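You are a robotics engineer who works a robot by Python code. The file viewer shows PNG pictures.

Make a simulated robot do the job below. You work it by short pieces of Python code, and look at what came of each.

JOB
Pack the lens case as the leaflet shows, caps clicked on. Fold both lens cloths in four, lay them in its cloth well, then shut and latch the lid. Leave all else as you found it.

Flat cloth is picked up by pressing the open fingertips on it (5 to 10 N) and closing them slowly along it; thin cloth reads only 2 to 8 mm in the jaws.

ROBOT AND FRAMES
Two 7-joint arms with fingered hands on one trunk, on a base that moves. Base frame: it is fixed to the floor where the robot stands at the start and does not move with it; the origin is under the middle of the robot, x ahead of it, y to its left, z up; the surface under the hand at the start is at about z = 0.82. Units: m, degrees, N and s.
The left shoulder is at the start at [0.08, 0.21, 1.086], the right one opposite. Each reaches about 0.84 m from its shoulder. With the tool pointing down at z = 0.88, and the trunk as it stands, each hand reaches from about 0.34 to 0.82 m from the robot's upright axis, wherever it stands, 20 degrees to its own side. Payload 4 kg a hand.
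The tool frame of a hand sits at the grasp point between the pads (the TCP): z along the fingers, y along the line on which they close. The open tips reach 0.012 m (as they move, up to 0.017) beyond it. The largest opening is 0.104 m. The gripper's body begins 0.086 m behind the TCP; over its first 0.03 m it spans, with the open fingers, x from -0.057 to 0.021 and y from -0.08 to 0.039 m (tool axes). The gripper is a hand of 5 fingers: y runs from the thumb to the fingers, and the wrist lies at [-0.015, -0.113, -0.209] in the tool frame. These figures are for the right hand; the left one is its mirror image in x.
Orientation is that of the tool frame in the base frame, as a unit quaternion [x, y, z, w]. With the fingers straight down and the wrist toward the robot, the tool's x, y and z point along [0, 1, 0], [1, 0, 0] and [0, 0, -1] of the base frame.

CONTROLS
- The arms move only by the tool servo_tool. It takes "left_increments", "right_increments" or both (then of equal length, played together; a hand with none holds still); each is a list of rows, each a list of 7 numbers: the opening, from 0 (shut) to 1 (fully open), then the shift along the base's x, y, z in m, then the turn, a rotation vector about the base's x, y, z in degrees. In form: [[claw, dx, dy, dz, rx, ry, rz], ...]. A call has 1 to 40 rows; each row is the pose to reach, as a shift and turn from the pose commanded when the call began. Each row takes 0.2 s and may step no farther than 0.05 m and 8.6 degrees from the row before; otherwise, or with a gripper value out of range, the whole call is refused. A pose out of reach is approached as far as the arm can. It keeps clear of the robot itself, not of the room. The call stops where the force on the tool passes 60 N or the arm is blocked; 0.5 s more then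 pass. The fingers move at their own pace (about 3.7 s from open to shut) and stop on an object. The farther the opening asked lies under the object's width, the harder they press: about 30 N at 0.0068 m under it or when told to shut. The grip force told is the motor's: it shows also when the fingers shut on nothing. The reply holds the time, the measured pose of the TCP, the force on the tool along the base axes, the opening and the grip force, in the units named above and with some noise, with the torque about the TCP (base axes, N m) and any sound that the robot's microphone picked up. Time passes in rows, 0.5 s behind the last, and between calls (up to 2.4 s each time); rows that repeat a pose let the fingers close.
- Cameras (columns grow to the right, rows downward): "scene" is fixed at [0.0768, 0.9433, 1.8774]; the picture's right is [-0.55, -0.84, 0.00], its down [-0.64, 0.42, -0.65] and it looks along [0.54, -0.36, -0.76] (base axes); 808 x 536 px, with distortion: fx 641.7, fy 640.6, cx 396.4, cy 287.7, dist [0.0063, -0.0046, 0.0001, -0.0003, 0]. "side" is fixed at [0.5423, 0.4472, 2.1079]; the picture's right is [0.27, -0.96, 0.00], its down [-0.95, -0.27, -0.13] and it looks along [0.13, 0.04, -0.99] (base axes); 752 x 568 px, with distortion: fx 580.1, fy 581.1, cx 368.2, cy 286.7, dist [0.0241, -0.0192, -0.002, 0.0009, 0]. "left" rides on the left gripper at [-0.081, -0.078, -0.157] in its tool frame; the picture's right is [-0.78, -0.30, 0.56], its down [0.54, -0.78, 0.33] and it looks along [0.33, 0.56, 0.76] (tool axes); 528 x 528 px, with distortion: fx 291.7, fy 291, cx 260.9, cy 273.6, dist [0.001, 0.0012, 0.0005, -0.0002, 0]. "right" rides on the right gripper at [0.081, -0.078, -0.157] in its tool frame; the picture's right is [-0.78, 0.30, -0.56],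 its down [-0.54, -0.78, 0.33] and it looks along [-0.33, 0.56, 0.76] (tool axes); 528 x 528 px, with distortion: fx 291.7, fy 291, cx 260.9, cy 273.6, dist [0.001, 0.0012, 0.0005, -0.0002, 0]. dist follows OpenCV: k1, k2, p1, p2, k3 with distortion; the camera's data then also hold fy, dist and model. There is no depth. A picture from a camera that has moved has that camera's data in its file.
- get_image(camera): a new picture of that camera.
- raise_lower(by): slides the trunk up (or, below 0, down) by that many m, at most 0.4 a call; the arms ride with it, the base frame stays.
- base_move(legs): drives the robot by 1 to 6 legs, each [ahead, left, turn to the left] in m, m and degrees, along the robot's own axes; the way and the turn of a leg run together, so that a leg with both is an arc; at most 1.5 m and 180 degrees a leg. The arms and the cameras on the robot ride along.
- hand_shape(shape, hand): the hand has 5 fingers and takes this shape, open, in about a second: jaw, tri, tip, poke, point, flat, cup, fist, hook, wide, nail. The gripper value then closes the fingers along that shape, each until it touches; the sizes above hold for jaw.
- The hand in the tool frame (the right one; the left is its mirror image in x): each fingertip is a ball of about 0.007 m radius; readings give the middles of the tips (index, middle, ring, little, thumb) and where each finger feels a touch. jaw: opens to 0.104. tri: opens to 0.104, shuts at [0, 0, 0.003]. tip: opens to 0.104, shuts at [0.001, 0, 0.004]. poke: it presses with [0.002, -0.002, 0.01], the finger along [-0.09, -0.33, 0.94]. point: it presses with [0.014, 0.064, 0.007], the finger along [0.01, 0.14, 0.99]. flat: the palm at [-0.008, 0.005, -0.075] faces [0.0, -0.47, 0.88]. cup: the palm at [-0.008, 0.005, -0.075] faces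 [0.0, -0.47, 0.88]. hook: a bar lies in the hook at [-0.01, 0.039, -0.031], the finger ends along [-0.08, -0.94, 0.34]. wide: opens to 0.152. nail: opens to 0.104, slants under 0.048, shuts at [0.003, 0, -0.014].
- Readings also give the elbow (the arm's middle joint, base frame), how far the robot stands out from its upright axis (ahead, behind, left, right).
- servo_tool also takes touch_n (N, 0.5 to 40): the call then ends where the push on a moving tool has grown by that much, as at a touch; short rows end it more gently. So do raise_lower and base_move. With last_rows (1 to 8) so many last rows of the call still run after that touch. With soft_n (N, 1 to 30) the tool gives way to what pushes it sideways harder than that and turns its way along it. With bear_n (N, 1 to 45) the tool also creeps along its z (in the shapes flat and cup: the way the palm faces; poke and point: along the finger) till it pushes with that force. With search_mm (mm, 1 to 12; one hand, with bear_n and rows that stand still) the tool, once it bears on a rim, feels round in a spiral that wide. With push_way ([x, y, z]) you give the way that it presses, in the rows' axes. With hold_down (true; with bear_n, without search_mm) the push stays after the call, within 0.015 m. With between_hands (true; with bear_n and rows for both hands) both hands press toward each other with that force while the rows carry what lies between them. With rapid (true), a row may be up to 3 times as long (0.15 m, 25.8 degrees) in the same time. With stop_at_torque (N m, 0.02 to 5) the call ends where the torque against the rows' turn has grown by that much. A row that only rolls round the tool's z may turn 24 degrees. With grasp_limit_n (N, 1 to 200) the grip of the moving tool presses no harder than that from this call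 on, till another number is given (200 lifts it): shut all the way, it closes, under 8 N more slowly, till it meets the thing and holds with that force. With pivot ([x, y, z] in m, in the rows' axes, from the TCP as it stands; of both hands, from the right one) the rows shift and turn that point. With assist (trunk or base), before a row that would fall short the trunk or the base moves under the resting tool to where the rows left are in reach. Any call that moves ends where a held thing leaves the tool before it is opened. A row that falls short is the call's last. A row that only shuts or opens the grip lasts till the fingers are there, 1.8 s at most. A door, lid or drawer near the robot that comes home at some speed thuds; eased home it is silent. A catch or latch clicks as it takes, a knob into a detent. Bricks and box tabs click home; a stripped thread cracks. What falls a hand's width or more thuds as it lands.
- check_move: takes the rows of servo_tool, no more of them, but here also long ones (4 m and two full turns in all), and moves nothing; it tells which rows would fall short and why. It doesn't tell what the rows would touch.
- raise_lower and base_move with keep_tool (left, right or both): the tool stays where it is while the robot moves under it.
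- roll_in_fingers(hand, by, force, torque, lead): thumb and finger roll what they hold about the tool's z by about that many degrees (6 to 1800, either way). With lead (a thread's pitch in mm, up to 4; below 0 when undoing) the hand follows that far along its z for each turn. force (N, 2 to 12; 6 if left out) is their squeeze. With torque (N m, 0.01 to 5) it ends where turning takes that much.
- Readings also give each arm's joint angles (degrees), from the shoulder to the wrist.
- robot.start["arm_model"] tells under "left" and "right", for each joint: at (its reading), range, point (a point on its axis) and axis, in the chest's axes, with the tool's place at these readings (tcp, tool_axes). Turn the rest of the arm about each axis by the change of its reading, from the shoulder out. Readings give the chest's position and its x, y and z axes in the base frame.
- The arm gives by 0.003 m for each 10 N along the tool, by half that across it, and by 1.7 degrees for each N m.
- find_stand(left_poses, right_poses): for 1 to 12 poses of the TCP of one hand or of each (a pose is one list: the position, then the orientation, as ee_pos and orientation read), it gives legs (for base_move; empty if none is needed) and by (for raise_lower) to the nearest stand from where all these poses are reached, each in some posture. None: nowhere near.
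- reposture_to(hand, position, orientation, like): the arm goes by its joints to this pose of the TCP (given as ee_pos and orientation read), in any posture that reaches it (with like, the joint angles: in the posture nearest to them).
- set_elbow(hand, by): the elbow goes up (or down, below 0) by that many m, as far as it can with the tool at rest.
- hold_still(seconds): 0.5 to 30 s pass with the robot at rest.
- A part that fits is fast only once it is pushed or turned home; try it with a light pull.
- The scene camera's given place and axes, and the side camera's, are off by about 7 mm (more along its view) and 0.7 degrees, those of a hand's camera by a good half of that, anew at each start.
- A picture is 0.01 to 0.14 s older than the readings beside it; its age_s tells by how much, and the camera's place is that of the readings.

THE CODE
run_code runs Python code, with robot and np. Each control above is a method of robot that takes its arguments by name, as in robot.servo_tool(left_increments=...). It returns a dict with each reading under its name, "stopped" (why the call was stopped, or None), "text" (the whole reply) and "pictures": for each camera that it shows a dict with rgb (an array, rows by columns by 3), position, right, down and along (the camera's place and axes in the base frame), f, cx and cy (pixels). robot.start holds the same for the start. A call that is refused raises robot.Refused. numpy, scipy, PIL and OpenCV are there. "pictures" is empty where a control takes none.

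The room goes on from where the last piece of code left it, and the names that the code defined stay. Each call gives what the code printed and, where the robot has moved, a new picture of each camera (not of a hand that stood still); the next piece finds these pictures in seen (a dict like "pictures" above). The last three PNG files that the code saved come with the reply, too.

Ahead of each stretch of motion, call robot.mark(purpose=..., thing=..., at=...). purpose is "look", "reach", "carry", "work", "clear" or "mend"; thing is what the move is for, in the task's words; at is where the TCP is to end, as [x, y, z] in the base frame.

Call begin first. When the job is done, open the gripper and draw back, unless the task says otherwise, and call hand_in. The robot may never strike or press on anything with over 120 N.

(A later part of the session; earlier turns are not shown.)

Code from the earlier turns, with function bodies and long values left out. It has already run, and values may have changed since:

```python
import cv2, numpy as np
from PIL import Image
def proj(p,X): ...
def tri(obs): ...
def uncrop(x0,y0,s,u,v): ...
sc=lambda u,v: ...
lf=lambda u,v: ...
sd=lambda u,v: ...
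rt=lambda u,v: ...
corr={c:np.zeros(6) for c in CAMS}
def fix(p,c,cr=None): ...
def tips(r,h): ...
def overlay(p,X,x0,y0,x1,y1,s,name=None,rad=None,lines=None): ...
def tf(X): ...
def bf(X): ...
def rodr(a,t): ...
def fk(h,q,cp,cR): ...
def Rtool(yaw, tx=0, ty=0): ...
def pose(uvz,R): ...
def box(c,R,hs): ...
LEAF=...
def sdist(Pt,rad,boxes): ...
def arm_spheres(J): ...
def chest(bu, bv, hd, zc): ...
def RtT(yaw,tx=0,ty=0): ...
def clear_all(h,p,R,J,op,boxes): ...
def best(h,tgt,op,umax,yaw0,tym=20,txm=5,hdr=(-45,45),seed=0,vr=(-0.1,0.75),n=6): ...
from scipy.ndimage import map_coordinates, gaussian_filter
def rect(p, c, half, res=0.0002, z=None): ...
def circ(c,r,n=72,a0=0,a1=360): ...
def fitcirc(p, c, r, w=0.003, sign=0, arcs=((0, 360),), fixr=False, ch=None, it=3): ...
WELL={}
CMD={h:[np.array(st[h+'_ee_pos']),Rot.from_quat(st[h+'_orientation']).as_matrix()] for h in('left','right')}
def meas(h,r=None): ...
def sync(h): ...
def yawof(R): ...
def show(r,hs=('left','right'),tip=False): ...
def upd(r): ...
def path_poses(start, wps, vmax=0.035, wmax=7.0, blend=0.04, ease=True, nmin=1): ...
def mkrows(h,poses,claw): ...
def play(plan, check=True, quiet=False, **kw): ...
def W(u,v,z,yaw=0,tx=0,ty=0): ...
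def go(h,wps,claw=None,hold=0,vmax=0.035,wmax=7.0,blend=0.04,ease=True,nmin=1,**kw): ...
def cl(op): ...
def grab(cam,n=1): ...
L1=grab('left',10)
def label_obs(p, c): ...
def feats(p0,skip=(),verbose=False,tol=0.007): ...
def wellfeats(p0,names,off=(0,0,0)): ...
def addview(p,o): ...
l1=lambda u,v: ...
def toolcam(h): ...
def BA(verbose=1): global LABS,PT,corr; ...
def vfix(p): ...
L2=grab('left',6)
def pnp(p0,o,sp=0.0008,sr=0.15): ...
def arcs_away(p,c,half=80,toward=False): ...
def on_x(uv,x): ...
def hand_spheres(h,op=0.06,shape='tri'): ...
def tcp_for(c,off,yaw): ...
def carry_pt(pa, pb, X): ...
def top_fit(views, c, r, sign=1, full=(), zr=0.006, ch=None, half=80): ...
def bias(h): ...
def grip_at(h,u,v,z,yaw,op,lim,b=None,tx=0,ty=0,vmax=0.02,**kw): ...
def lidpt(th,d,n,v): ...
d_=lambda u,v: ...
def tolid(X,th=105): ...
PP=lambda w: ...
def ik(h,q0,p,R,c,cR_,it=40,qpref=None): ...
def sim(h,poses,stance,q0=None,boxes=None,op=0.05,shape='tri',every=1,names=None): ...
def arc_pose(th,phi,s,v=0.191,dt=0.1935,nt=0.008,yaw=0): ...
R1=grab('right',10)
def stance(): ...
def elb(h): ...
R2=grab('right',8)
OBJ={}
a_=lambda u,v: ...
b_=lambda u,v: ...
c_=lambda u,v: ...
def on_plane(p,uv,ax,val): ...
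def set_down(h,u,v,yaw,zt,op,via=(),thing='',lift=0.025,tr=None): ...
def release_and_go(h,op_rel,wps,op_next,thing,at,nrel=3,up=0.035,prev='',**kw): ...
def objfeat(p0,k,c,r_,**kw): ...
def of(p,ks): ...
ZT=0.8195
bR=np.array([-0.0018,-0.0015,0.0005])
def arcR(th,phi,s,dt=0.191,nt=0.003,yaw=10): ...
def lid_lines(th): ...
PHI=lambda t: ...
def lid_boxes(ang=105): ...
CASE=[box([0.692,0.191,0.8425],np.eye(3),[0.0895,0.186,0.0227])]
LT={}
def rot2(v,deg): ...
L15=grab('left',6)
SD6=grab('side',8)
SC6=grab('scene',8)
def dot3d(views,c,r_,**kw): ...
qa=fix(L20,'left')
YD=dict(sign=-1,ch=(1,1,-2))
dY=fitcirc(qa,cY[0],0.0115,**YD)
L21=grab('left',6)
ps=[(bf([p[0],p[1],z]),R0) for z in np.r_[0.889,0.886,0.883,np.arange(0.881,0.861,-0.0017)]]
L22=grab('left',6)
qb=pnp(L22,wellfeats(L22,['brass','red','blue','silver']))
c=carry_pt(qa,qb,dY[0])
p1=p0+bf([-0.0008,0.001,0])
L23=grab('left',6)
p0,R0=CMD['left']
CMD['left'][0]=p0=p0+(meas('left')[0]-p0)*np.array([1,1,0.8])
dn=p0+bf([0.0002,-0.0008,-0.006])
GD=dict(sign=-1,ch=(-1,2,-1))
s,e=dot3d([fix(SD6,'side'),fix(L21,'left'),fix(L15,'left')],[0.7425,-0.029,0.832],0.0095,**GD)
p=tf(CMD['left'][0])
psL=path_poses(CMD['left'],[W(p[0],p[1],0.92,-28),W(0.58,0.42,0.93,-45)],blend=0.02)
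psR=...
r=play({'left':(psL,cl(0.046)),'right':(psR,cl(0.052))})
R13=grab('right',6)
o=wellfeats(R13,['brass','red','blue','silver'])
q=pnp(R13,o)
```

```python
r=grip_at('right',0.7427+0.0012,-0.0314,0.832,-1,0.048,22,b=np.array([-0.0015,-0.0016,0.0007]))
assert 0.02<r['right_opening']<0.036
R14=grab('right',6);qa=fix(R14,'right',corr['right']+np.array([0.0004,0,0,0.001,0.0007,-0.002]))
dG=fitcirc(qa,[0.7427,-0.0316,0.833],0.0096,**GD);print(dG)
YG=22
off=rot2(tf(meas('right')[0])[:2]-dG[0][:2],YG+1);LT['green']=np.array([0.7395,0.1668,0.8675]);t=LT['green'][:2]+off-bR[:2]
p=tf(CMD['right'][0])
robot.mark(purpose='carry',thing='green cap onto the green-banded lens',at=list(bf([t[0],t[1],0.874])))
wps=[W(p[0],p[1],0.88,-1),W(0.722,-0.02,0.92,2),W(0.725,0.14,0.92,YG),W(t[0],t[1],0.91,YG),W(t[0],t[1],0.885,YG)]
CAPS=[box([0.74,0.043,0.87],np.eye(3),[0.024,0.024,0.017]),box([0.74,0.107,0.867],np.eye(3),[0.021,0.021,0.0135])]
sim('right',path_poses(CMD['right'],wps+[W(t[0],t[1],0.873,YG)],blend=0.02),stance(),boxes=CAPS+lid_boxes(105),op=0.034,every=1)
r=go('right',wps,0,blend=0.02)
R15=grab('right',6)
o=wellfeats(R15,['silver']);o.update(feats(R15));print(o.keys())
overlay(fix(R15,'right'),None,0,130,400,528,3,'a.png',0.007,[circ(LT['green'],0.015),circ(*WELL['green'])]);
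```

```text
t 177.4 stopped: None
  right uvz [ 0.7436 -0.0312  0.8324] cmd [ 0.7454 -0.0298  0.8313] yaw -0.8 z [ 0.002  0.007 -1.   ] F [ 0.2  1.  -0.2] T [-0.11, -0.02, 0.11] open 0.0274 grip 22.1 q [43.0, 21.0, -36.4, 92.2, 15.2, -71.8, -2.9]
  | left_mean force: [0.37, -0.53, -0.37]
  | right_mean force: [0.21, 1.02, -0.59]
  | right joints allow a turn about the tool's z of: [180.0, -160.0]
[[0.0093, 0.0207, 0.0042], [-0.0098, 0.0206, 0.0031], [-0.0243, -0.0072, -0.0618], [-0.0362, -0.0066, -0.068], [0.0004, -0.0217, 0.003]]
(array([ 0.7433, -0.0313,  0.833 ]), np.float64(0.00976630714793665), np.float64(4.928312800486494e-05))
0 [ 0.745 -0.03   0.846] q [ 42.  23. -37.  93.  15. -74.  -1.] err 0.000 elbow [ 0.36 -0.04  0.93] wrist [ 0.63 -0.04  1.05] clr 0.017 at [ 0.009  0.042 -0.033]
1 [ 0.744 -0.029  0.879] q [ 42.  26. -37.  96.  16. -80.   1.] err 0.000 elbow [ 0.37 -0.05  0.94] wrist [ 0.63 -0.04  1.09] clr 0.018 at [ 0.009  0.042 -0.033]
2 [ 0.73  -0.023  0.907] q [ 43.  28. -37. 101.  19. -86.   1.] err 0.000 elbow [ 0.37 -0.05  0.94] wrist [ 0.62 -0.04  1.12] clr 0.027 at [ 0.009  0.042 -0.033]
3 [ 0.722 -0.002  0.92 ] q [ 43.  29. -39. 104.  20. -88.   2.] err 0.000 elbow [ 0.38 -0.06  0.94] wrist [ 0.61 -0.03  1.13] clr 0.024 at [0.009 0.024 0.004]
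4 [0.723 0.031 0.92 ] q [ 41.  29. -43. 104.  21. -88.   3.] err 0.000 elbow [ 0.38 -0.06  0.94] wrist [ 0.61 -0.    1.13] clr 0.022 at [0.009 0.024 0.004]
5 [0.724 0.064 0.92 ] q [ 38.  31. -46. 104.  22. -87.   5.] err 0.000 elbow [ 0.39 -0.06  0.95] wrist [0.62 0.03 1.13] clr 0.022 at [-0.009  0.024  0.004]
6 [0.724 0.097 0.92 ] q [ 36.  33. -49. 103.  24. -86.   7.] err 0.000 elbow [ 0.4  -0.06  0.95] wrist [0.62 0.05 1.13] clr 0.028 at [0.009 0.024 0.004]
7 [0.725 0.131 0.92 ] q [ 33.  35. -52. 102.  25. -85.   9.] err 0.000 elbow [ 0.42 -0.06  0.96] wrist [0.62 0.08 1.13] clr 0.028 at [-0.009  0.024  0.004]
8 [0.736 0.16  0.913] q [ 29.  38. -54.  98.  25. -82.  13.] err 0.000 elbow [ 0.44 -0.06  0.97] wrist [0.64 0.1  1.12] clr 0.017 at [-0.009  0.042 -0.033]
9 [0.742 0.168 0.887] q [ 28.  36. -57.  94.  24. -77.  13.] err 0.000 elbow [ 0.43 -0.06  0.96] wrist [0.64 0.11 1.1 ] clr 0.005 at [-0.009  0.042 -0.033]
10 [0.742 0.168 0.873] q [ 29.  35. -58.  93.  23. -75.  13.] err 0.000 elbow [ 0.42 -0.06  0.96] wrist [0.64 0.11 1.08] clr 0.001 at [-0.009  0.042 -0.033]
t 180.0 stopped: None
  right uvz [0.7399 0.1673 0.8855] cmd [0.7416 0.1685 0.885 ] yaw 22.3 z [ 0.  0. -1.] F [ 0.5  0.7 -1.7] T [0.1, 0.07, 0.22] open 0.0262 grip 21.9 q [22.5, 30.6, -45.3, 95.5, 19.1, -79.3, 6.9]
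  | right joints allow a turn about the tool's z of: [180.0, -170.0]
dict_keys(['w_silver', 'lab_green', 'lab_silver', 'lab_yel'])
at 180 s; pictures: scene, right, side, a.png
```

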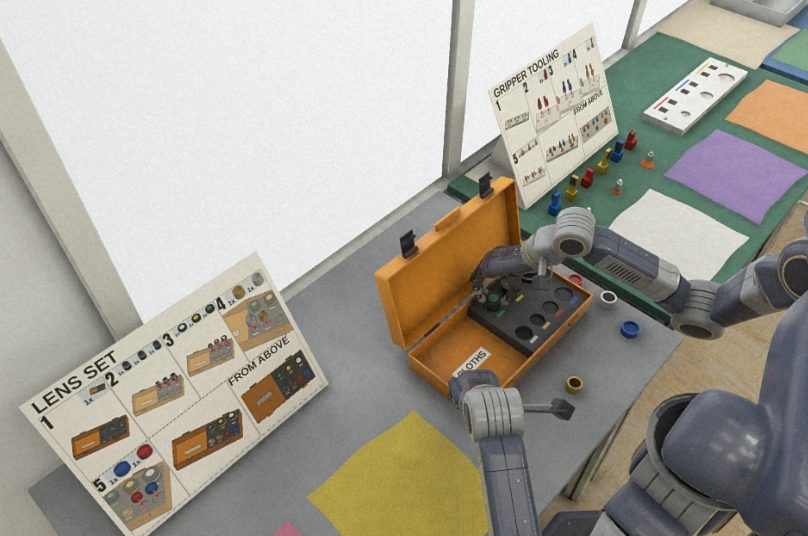

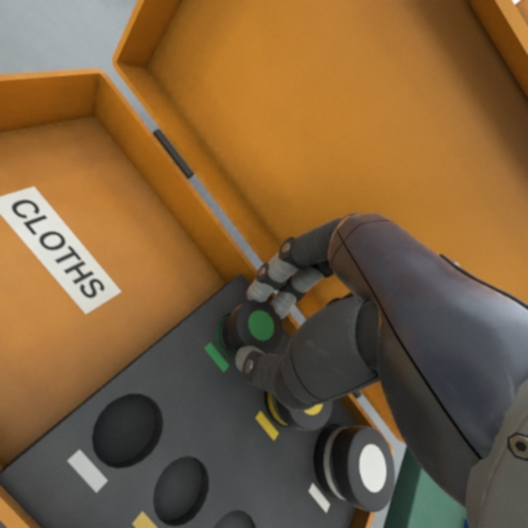

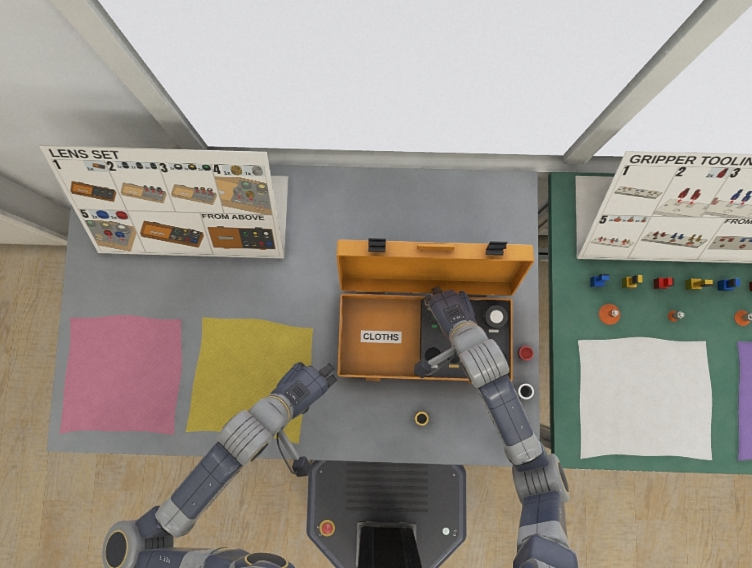

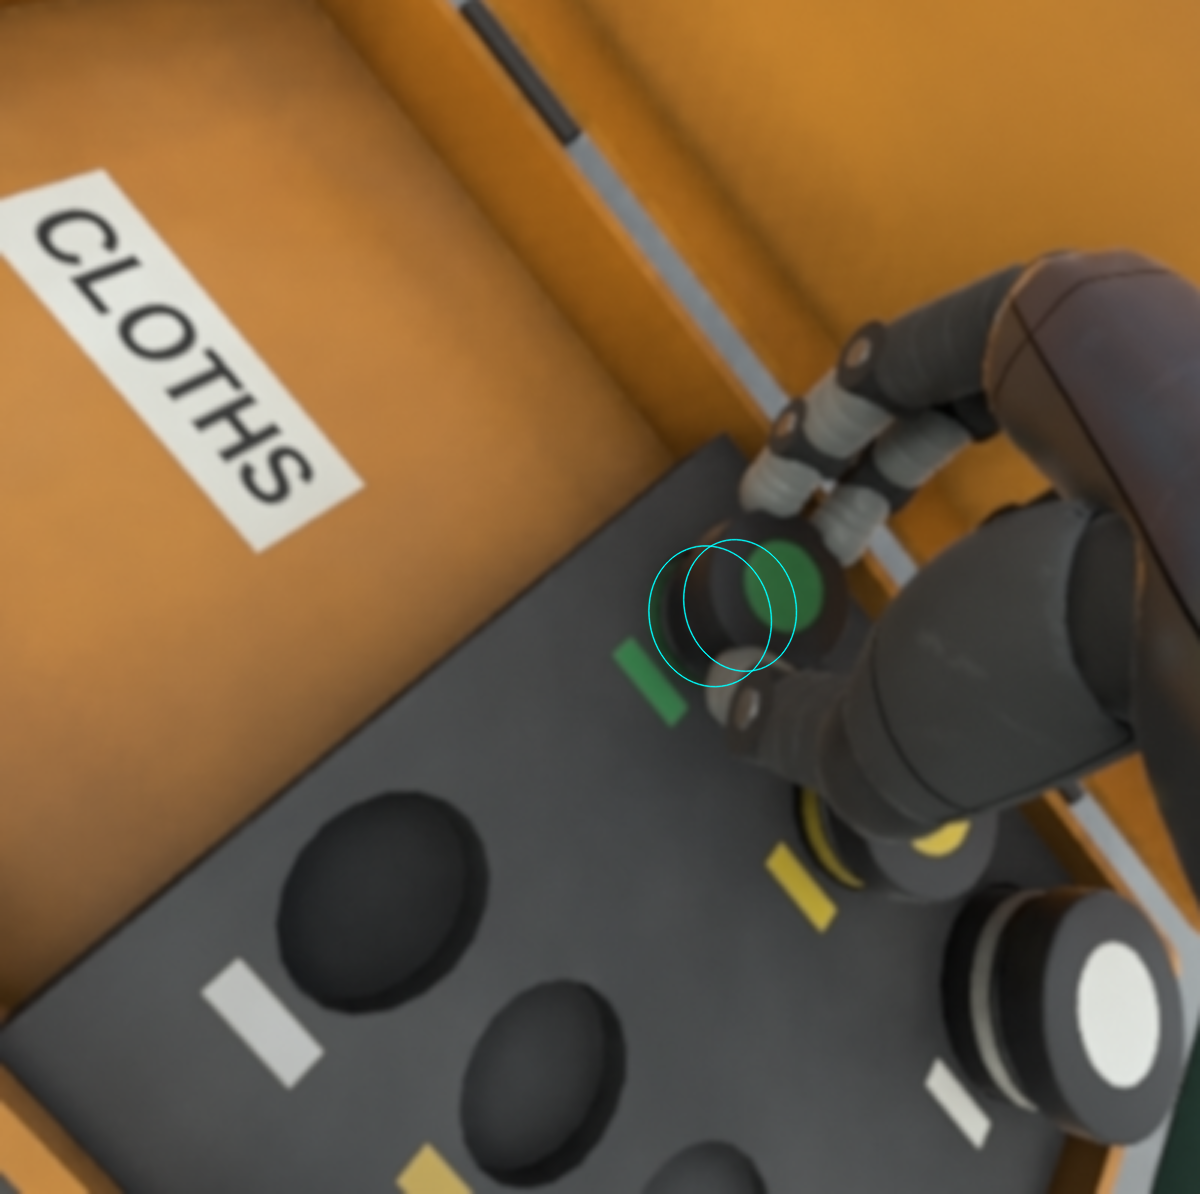

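```python
o=wellfeats(R15,['silver','brass']);o.update(feats(R15));e_=lambda u,v:np.array(uncrop(0,130,3,u,v))
o.update({'cl_a':(e_(103,168),0.4),'cl_b':(e_(365,486),0.4),'cl_c':(e_(258,553),0.4)})
addview(R15,o);qb=pnp(R15,o)
L24=grab('left',8);o=wellfeats(L24,['silver','brass','red']);o.update(feats(L24));addview(L24,o);ql=pnp(L24,o)
SC7=fix(grab('scene',12),'scene')
c=carry_pt(qa,qb,dG[0]);print('pred',c,'fit',fitcirc(qb,c,0.0096,**GD),fitcirc(SC7,c,0.0096,**GD),fitcirc(ql,c,0.0096,**GD))
print(dot3d([qb,SC7],c,0.0096,**GD),dot3d([qb,ql],c,0.0096,**GD),'lens',LT['green'])
print('lens from left cam',[fitcirc(vfix(p) if i else pnp(L21,wellfeats(L21,['brass','red','blue','silver'])),LT['green'],0.011,sign=-1,ch=(-1,0,1))[0] for i,p in enumerate((L21,R1,R2))])
a=overlay(ql,None,235,85,305,155,10,None,None,[circ(c,0.0096),circ(LT['green'],0.015)]);b=overlay(SC7,None,465,270,525,330,11,None,None,[circ(c,0.0096),circ(LT['green'],0.015)])
Image.fromarray(np.hstack([a[:660],b])).save('a.png')
```

```text
pnp 8 [-0.5 -0.4  0.6] [0.03 0.05 0.16] cost 14.5
pnp 9 [ 0.2 -0.7  0.2] [0.13 0.06 0.04] cost 3.1
pred [0.7393 0.1679 0.8855] fit (array([0.7395, 0.1682, 0.8855]), np.float64(0.009831297088782946), np.float64(8.150899435787004e-05)) (array([0.7397, 0.1677, 0.8855]), np.float64(0.009623754058626187), np.float64(0.00014562594616171934)) (array([0.7401, 0.1676, 0.8855]), np.float64(0.009741479352468099), np.float64(0.00019698942404797762))
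(array([0.7393, 0.1682, 0.8861]), [[0.2, -0.1], [0.0, 0.1]]) (array([0.7392, 0.1684, 0.8861]), [[0.0, -0.1], [0.0, -0.0]]) lens [0.7395 0.1668 0.8675]
pnp 4 [ 0.2  0.1 -0. ] [0.06 0.01 0.07] cost 0.7
lens from left cam [array([0.7403, 0.1669, 0.8675]), array([0.7394, 0.1664, 0.8675]), array([0.7391, 0.1664, 0.8675])]
at 180 s; pictures: a.png
```

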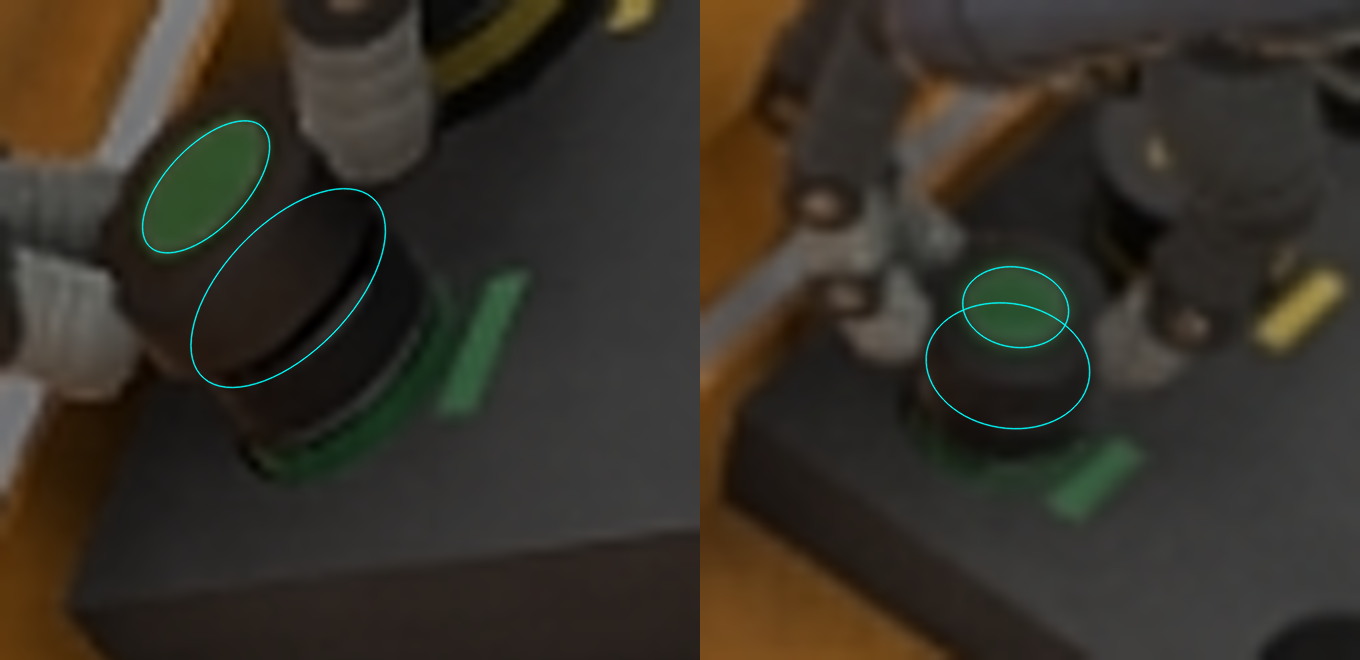

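```python
p=tf(CMD['right'][0])+[0.0001,-0.0016,0];R0=CMD['right'][1]
robot.mark(purpose='work',thing='green cap: press it home',at=list(bf([p[0],p[1],0.873])))
ps=[(bf([p[0],p[1],z]),R0) for z in np.r_[0.8835,0.8805,0.8775,np.arange(0.8745,0.855,-0.0017)]]
r=play({'right':(ps,0)},touch_n=22,grasp_limit_n=28);print(r['right_fingertips'])
R16=grab('right',6);L25=grab('left',8);ql=pnp(L25,wellfeats(L25,['silver','brass','red']))
c=[0.7395,0.1667,0.874];print(dot3d([ql,fix(R16,'right')],c,0.0096,**GD))
a=overlay(ql,None,235,85,305,155,10);Image.fromarray(np.hstack([a,overlay(fix(R16,'right'),None,190,280,290,380,7)])).save('a.png')
```

```text
t 183.4 stopped: stopped in row 14 (right hand): the force on the tool changed by as much as was asked; the commanded pose now lies on the row's line, as far along as the tool got
  right uvz [0.7413 0.1661 0.8726] cmd [0.7413 0.1661 0.8726] yaw 22.3 z [ 0.008  0.001 -1.   ] F [0.5 0.4 1.4] T [0.09, -0.04, -0.02] open 0.0255 grip 27.8 q [23.0, 28.7, -45.4, 94.6, 18.0, -76.6, 5.7]
  | right joints allow a turn about the tool's z of: [90.0, -170.0]
  | heard: snap
  | stopped in row 14 (right hand): the force on the tool changed by as much as was asked; the commanded pose now lies on the row's line, as far along as the tool got
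[[0.0093, 0.0207, 0.0042], [-0.0095, 0.0198, 0.0028], [-0.0249, -0.006, -0.0661], [-0.0376, -0.0054, -0.0707], [-0.0003, -0.021, 0.0019]]
pnp 3 [ 0.  -0.5  0.2] [0.04 0.05 0.04] cost 0.8
(array([0.7408, 0.1663, 0.8743]), [[0.2, -0.1], [0.1, -0.4]])
at 183 s; pictures: scene, right, side, a.png
```

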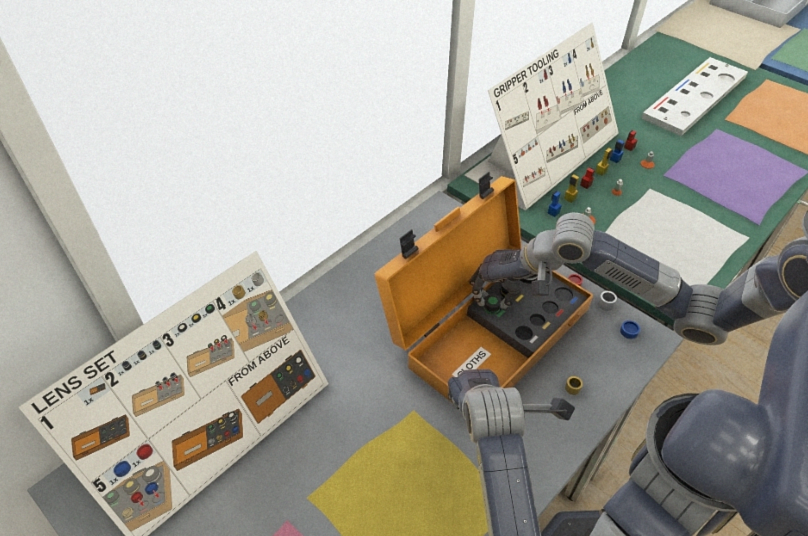

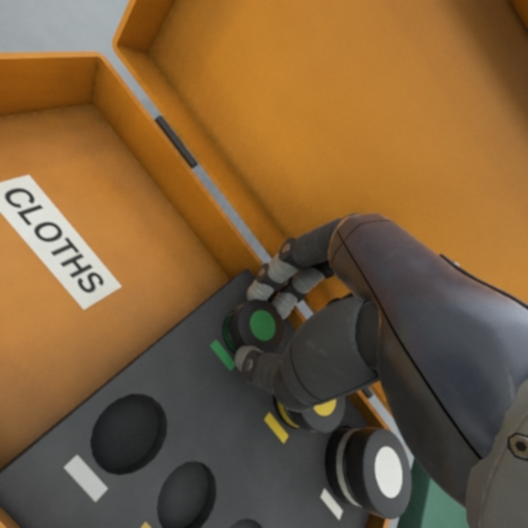

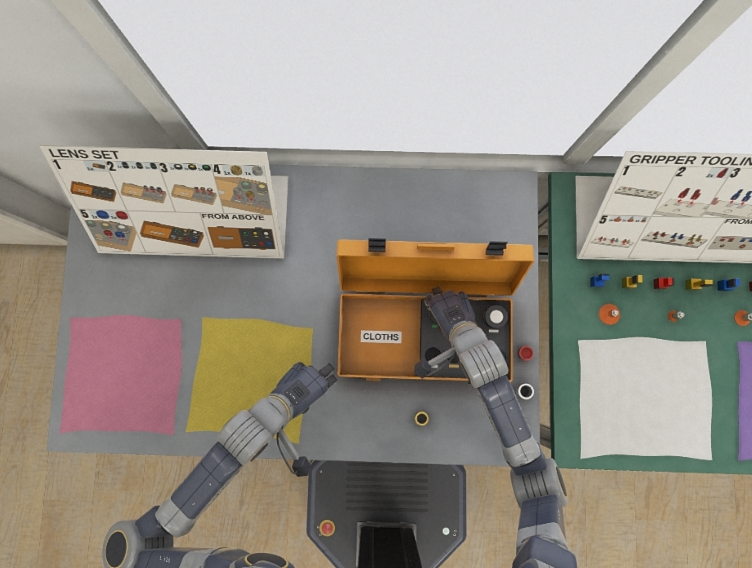

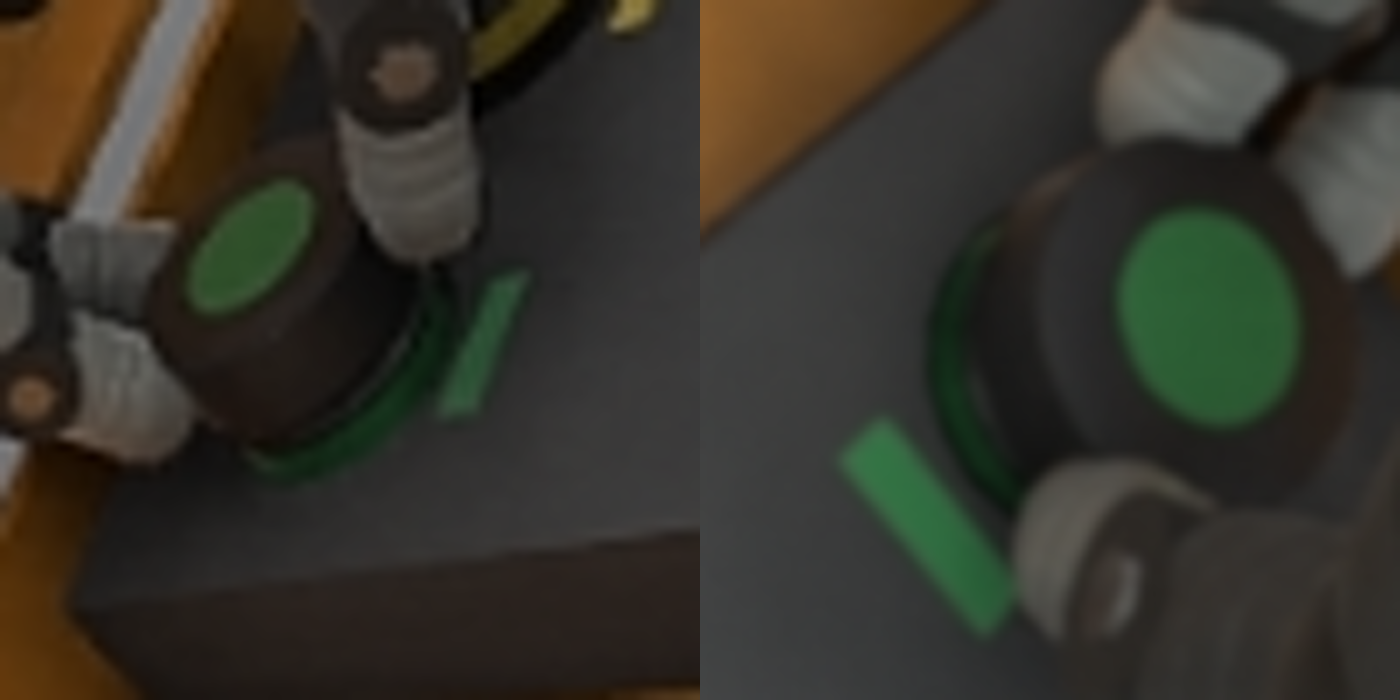

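```python
p0,R0=CMD['right']
p1=p0+bf([-0.0008,0.0,0])
r=play({'right':([(p1+[0,0,0.0035],R0),(p1+[0,0,0.008],R0)],0)})
L26=grab('left',6)
Image.fromarray(np.hstack([overlay(fix(L25,'left'),None,235,85,305,155,10),overlay(fix(L26,'left'),None,235,85,305,155,10)])).save('a.png')
```

```text
t 184.3 stopped: None
  right uvz [0.7397 0.1663 0.8776] cmd [0.7405 0.1661 0.8806] yaw 22.3 z [-0.002  0.001 -1.   ] F [ 2.   0.2 -4.7] T [0.33, -0.2, -0.18] open 0.0247 grip 27.4 q [22.8, 29.3, -45.1, 95.2, 18.5, -78.1, 6.1]
  | right joints allow a turn about the tool's z of: [180.0, -170.0]
at 184 s; pictures: scene, right, side, a.png
```

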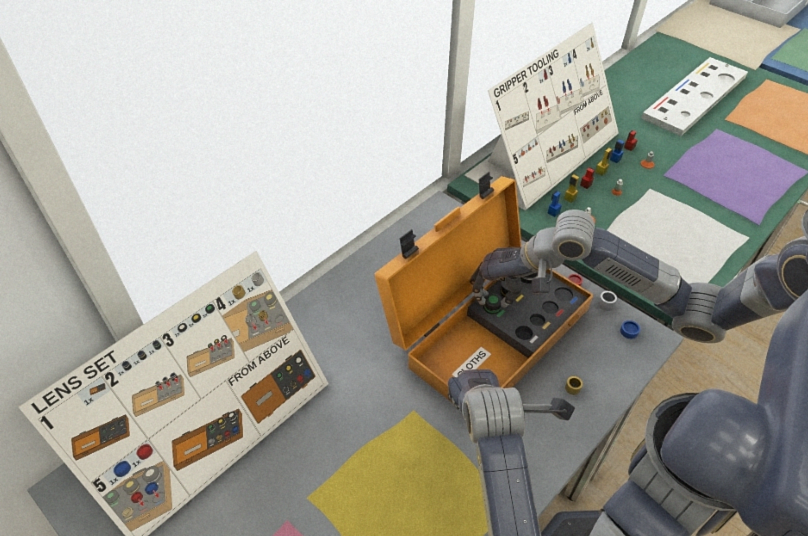

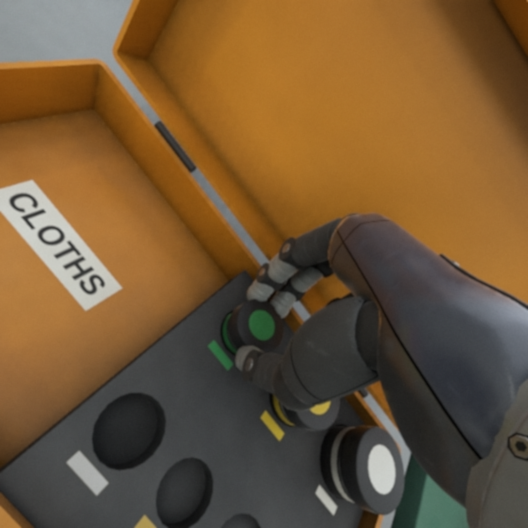

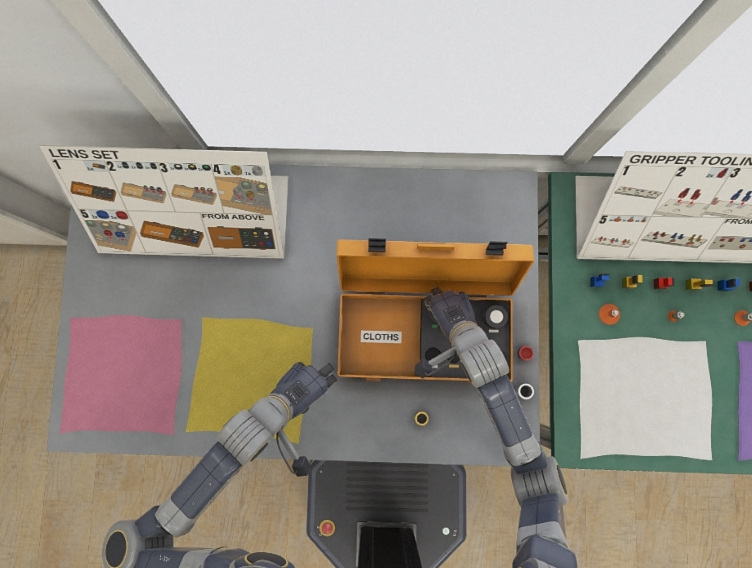

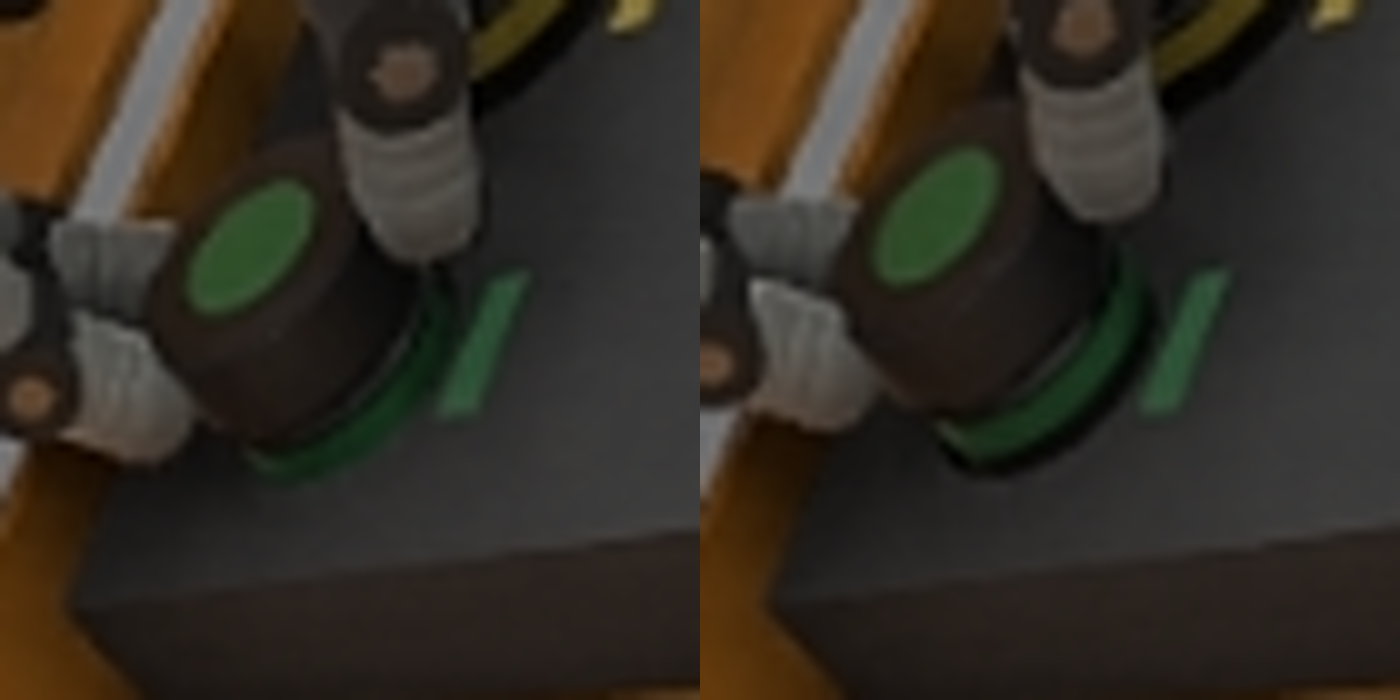

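```python
def well_depth(p,k):
    c,r_=WELL[k];img=p['f32'].mean(2);a0,a1=arcs_away(p,c,40)[0];ds=np.arange(0.002,0.026,0.00025);I=[]
    for d in ds:
        uv=proj(p,circ([c[0],c[1],c[2]-d],r_,30,a0,a1));I.append(map_coordinates(img,[uv[:,1],uv[:,0]],order=1).mean())
    g=np.gradient(gaussian_filter(np.array(I),2));return ds[g.argmax()]
for k in('silver','brass','red','blue'): print(k,[round(well_depth(p,k),4) for p in(vfix(L1),vfix(L24),vfix(L2))])
p0,R0=CMD['right'];CMD['right'][0]=p0=p0+(meas('right')[0]-p0)*np.array([1,1,0.85])
robot.mark(purpose='clear',thing='green cap',at=list(p0+[0,0,0.04]))
dn=p0+bf([0.0004,0,-0.006])
r=play({'right':([((p0+dn)/2,R0),(dn,R0),(dn,R0),(dn,R0),(dn,R0),(dn,R0),(dn+[0,0,0.008],R0)],[0,0,0]+[cl(0.043)]*4)},quiet=True)
sS=fitcirc(fix(SD6,'side'),[0.584,-0.027,0.847],0.0118,sign=1)[0];sB=OBJ['brass']=tf(PT['brass']);print(sS,sB)
robot.mark(purpose='reach',thing='brass ring (left), silver ring (right)',at=list(bf([sB[0],sB[1],0.84])))
p=tf(CMD['right'][0])
psR=path_poses(CMD['right'],[W(p[0]-0.003,p[1],0.915,22),W(0.62,0.02,0.92,12),W(sS[0],sS[1],0.90,8),W(sS[0],sS[1],0.875,8)],blend=0.02)
psL=[tuple(CMD['left'])]*4+path_poses(CMD['left'],[W(sB[0],sB[1]+0.02,0.90,-45),W(sB[0],sB[1],0.868,-45)],blend=0.025)
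r=play({'left':(psL,cl(0.046)),'right':(psR,[cl(0.043)]*3+[cl(0.05)]*(len(psR)-3))});print(elb('left'),elb('right'))
L27=grab('left',6);q=fix(L27,'left');R17=grab('right',6);q2=fix(R17,'right')
BD=dict(sign=-1,ch=(0.5,0.5,-1))
print('brass',fitcirc(q,sB,0.0145,arcs=arcs_away(q,sB,90),**BD),fitcirc(q,sB,0.0105,sign=1),dot3d([q,fix(SD6,'side'),vfix(L24),vfix(L1)],sB,0.0105,sign=1))
print('silver',fitcirc(q2,sS,0.0118,sign=1),dot3d([q2,fix(SD6,'side'),fix(SC6,'scene')],sS,0.0118,sign=1))
a=overlay(q,tips(r,'left'),200,230,360,420,4,None,0.007,[circ(sB,0.0145),circ([sB[0],sB[1],ZT],0.0145)])
b=overlay(q2,tips(r,'right'),160,230,320,420,4,None,0.007,[circ(sS,0.0163),circ([sS[0],sS[1],ZT],0.0163)]);Image.fromarray(np.hstack([a,b])).save('a.png')
```

```text
silver [np.float64(0.0168), np.float64(0.0165), np.float64(0.0235)]
brass [np.float64(0.0248), np.float64(0.0108), np.float64(0.019)]
red [np.float64(0.006), np.float64(0.0058), np.float64(0.0058)]
blue [np.float64(0.0058), np.float64(0.0055), np.float64(0.0225)]
[ 0.5835 -0.0271  0.847 ] [0.5191 0.1942 0.8394]
t 190.1 stopped: None
  left uvz [0.5189 0.1935 0.8678] cmd [0.5191 0.1942 0.868 ] yaw -44.9 z [ 0.001  0.004 -1.   ] F [-2.3  1.   0.8] T [-0.08, -0.21, 0.13] open 0.0464 grip 0.1 q [30.0, 32.7, -98.1, 118.4, 12.7, -79.5, 35.4]
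  right uvz [ 0.5831 -0.028   0.8757] cmd [ 0.5835 -0.0271  0.875 ] yaw 8.0 z [-0.006  0.003 -1.   ] F [-0.   1.6 -0.9] T [-0.16, -0.06, 0.12] open 0.049 grip 0.0 q [57.2, -4.5, -27.2, 124.8, 19.9, -90.6, -32.6]
  | left joints allow a turn about the tool's z of: [220.0, -50.0]
  | right joints allow a turn about the tool's z of: [80.0, -210.0]
[0.42  0.56  0.962] [0.26  0.069 0.915]
brass (array([0.5202, 0.1955, 0.8394]), np.float64(0.014603208996756186), np.float64(3.7768195884980635e-05)) (array([0.5202, 0.1955, 0.8394]), np.float64(0.010938833779331076), np.float64(4.37758437545479e-05)) (array([0.5189, 0.1952, 0.8409]), [[0.5, -0.2], [-0.2, 0.1], [-0.6, -0.2], [-0.0, 0.0]])
silver (array([ 0.583 , -0.0268,  0.847 ]), np.float64(0.012530484674133995), np.float64(5.2129722113098716e-05)) (array([ 0.5834, -0.0273,  0.8462]), [[0.2, 0.0], [-0.0, 0.0], [-0.0, 0.0]])
at 190 s; pictures: scene, right, left, side, a.png
```

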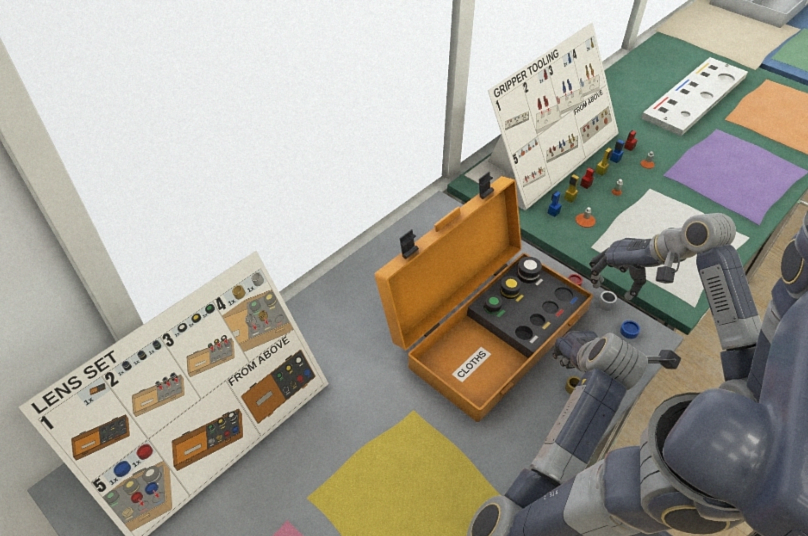

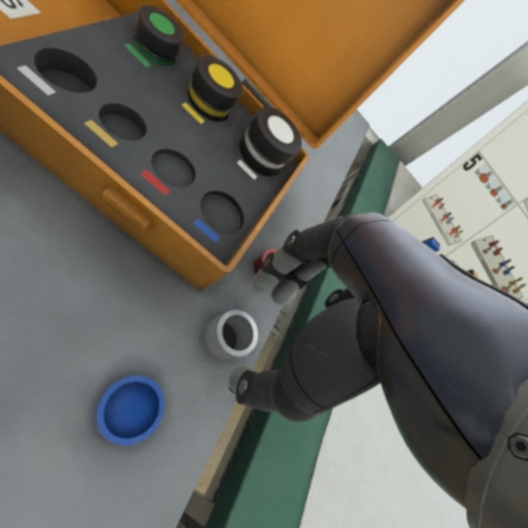

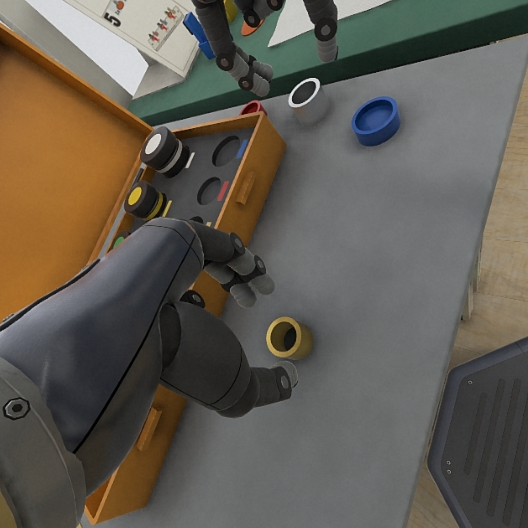

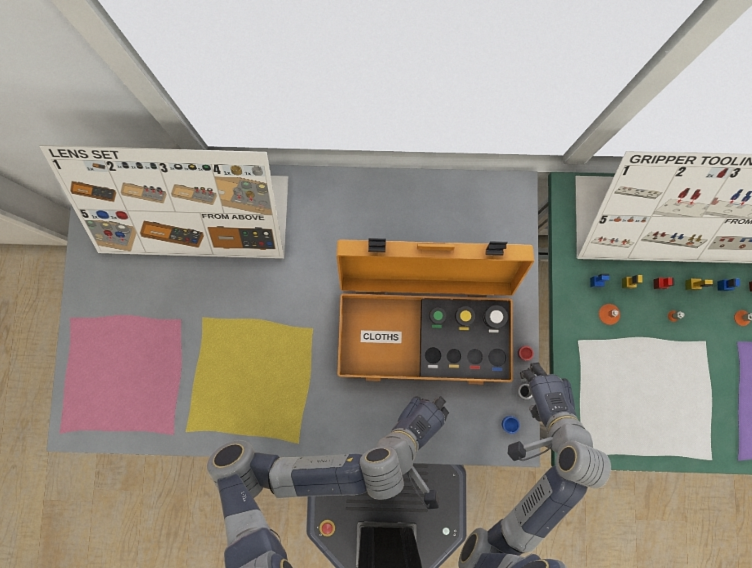

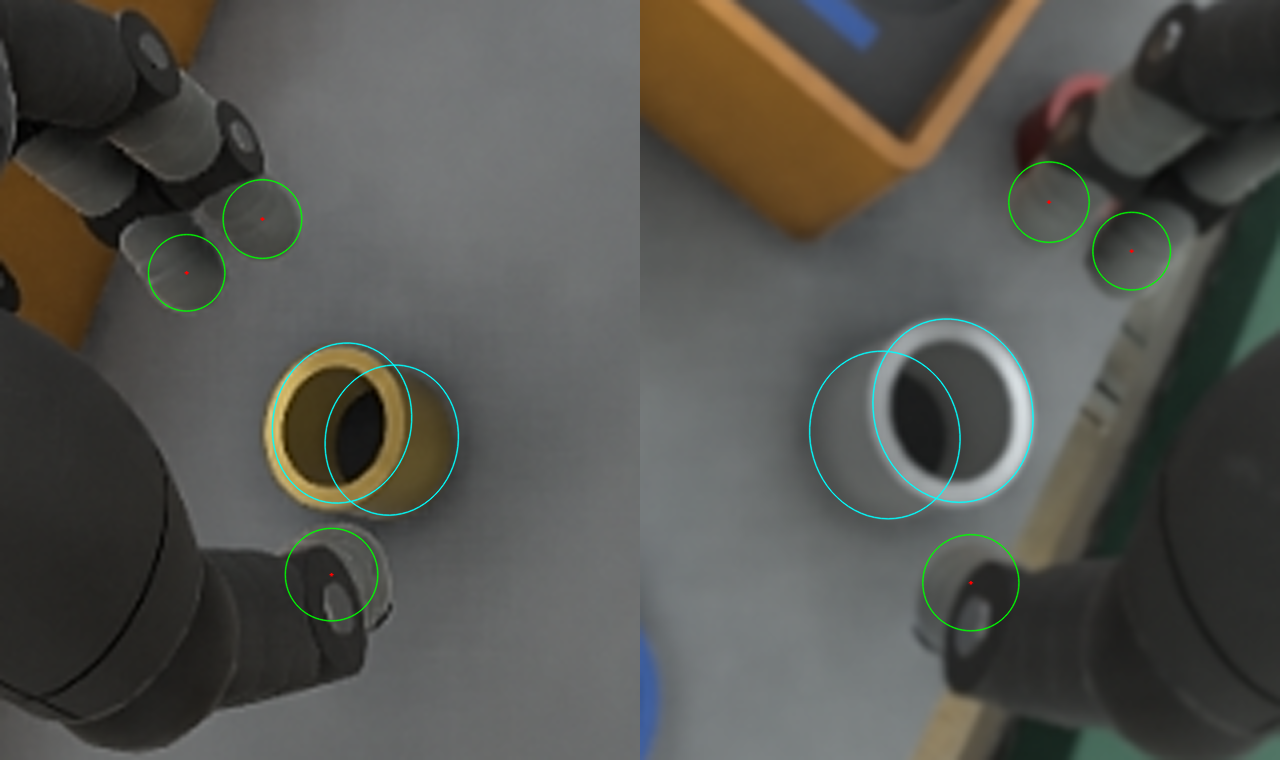

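```python
cB=fitcirc(fix(L27,'left'),[0.5196,0.1955,0.8405],0.0109,sign=1)[0];cS=fitcirc(fix(R17,'right'),[0.583,-0.027,0.8465],0.0125,sign=1)[0];print(cB,cS)
bl=np.array([-0.0002,-0.0005,-0.0001]);br=np.array([-0.0005,-0.0008,0.0006])
psL=path_poses(CMD['left'],[W(*(np.array([cB[0]+0.0006,cB[1]-0.0006,0.8412])-bl),-45)],vmax=0.02)
psR=path_poses(CMD['right'],[W(*(np.array([cS[0]+0.0008,cS[1],0.847])-br),8)],vmax=0.02)
r=play({'left':(psL+[psL[-1]]*3,[cl(0.042)]*len(psL)+[0]*3),'right':(psR+[psR[-1]]*3,[cl(0.046)]*len(psR)+[0]*3)},grasp_limit_n=10)
print(r['left_fingertips'],r['right_fingertips'])
L28=grab('left',6);qaL=fix(L28,'left');R18=grab('right',6);qaR=fix(R18,'right')
dB=fitcirc(qaL,cB,0.0109,sign=1);dS=fitcirc(qaR,cS,0.0125,sign=1);print(dB,dS)
a=overlay(qaL,tips(r,'left'),200,250,340,400,5,None,0.007,[circ(dB[0],0.0145),circ([dB[0][0],dB[0][1],ZT],0.0145)])
b=overlay(qaR,tips(r,'right'),180,250,320,400,5,None,0.007,[circ(dS[0],0.0163),circ([dS[0][0],dS[0][1],ZT],0.0163)]);Image.fromarray(np.hstack([a,b])).save('a.png')
```

```text
[0.5195 0.1955 0.8405] [ 0.5832 -0.027   0.8465]
t 193.3 stopped: None
  left uvz [0.5202 0.1947 0.8406] cmd [0.5203 0.1954 0.8413] yaw -44.9 z [ 0.001  0.004 -1.   ] F [-2.4  1.2  0.3] T [0.01, -0.4, 0.3] open 0.022 grip 6.5 q [35.1, 31.6, -104.4, 115.3, 10.3, -73.8, 35.3]
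  right uvz [ 0.5834 -0.027   0.8466] cmd [ 0.5845 -0.0262  0.8464] yaw 7.6 z [-0.007  0.005 -1.   ] F [ 0.8  0.3 -0.7] T [-0.06, 0.15, 0.15] open 0.0262 grip 9.5 q [57.0, -8.8, -26.0, 121.4, 18.8, -84.4, -36.4]
  | left_mean force: [-2.53, 0.51, 0.38]
  | right_mean force: [0.72, 0.48, -0.59]
  | left joints allow a turn about the tool's z of: [220.0, -60.0]
  | right joints allow a turn about the tool's z of: [90.0, -210.0]
[[-0.0084, 0.0163, 0.0034], [0.0081, 0.0172, 0.0028], [0.0256, -0.0063, -0.0619], [0.0354, -0.0067, -0.0679], [0.0003, -0.0199, 0.0036]] [[0.0085, 0.0191, 0.0044], [-0.0099, 0.0193, 0.0042], [-0.0257, -0.0065, -0.0637], [-0.0359, -0.0056, -0.0687], [0.0001, -0.0215, 0.0028]]
(array([0.5187, 0.1962, 0.8405]), np.float64(0.010860640136811782), np.float64(4.3650904818528666e-05)) (array([ 0.5816, -0.0279,  0.8465]), np.float64(0.01258069558241454), np.float64(7.035607858731256e-05))
at 193 s; pictures: scene, right, left, side, a.png
```

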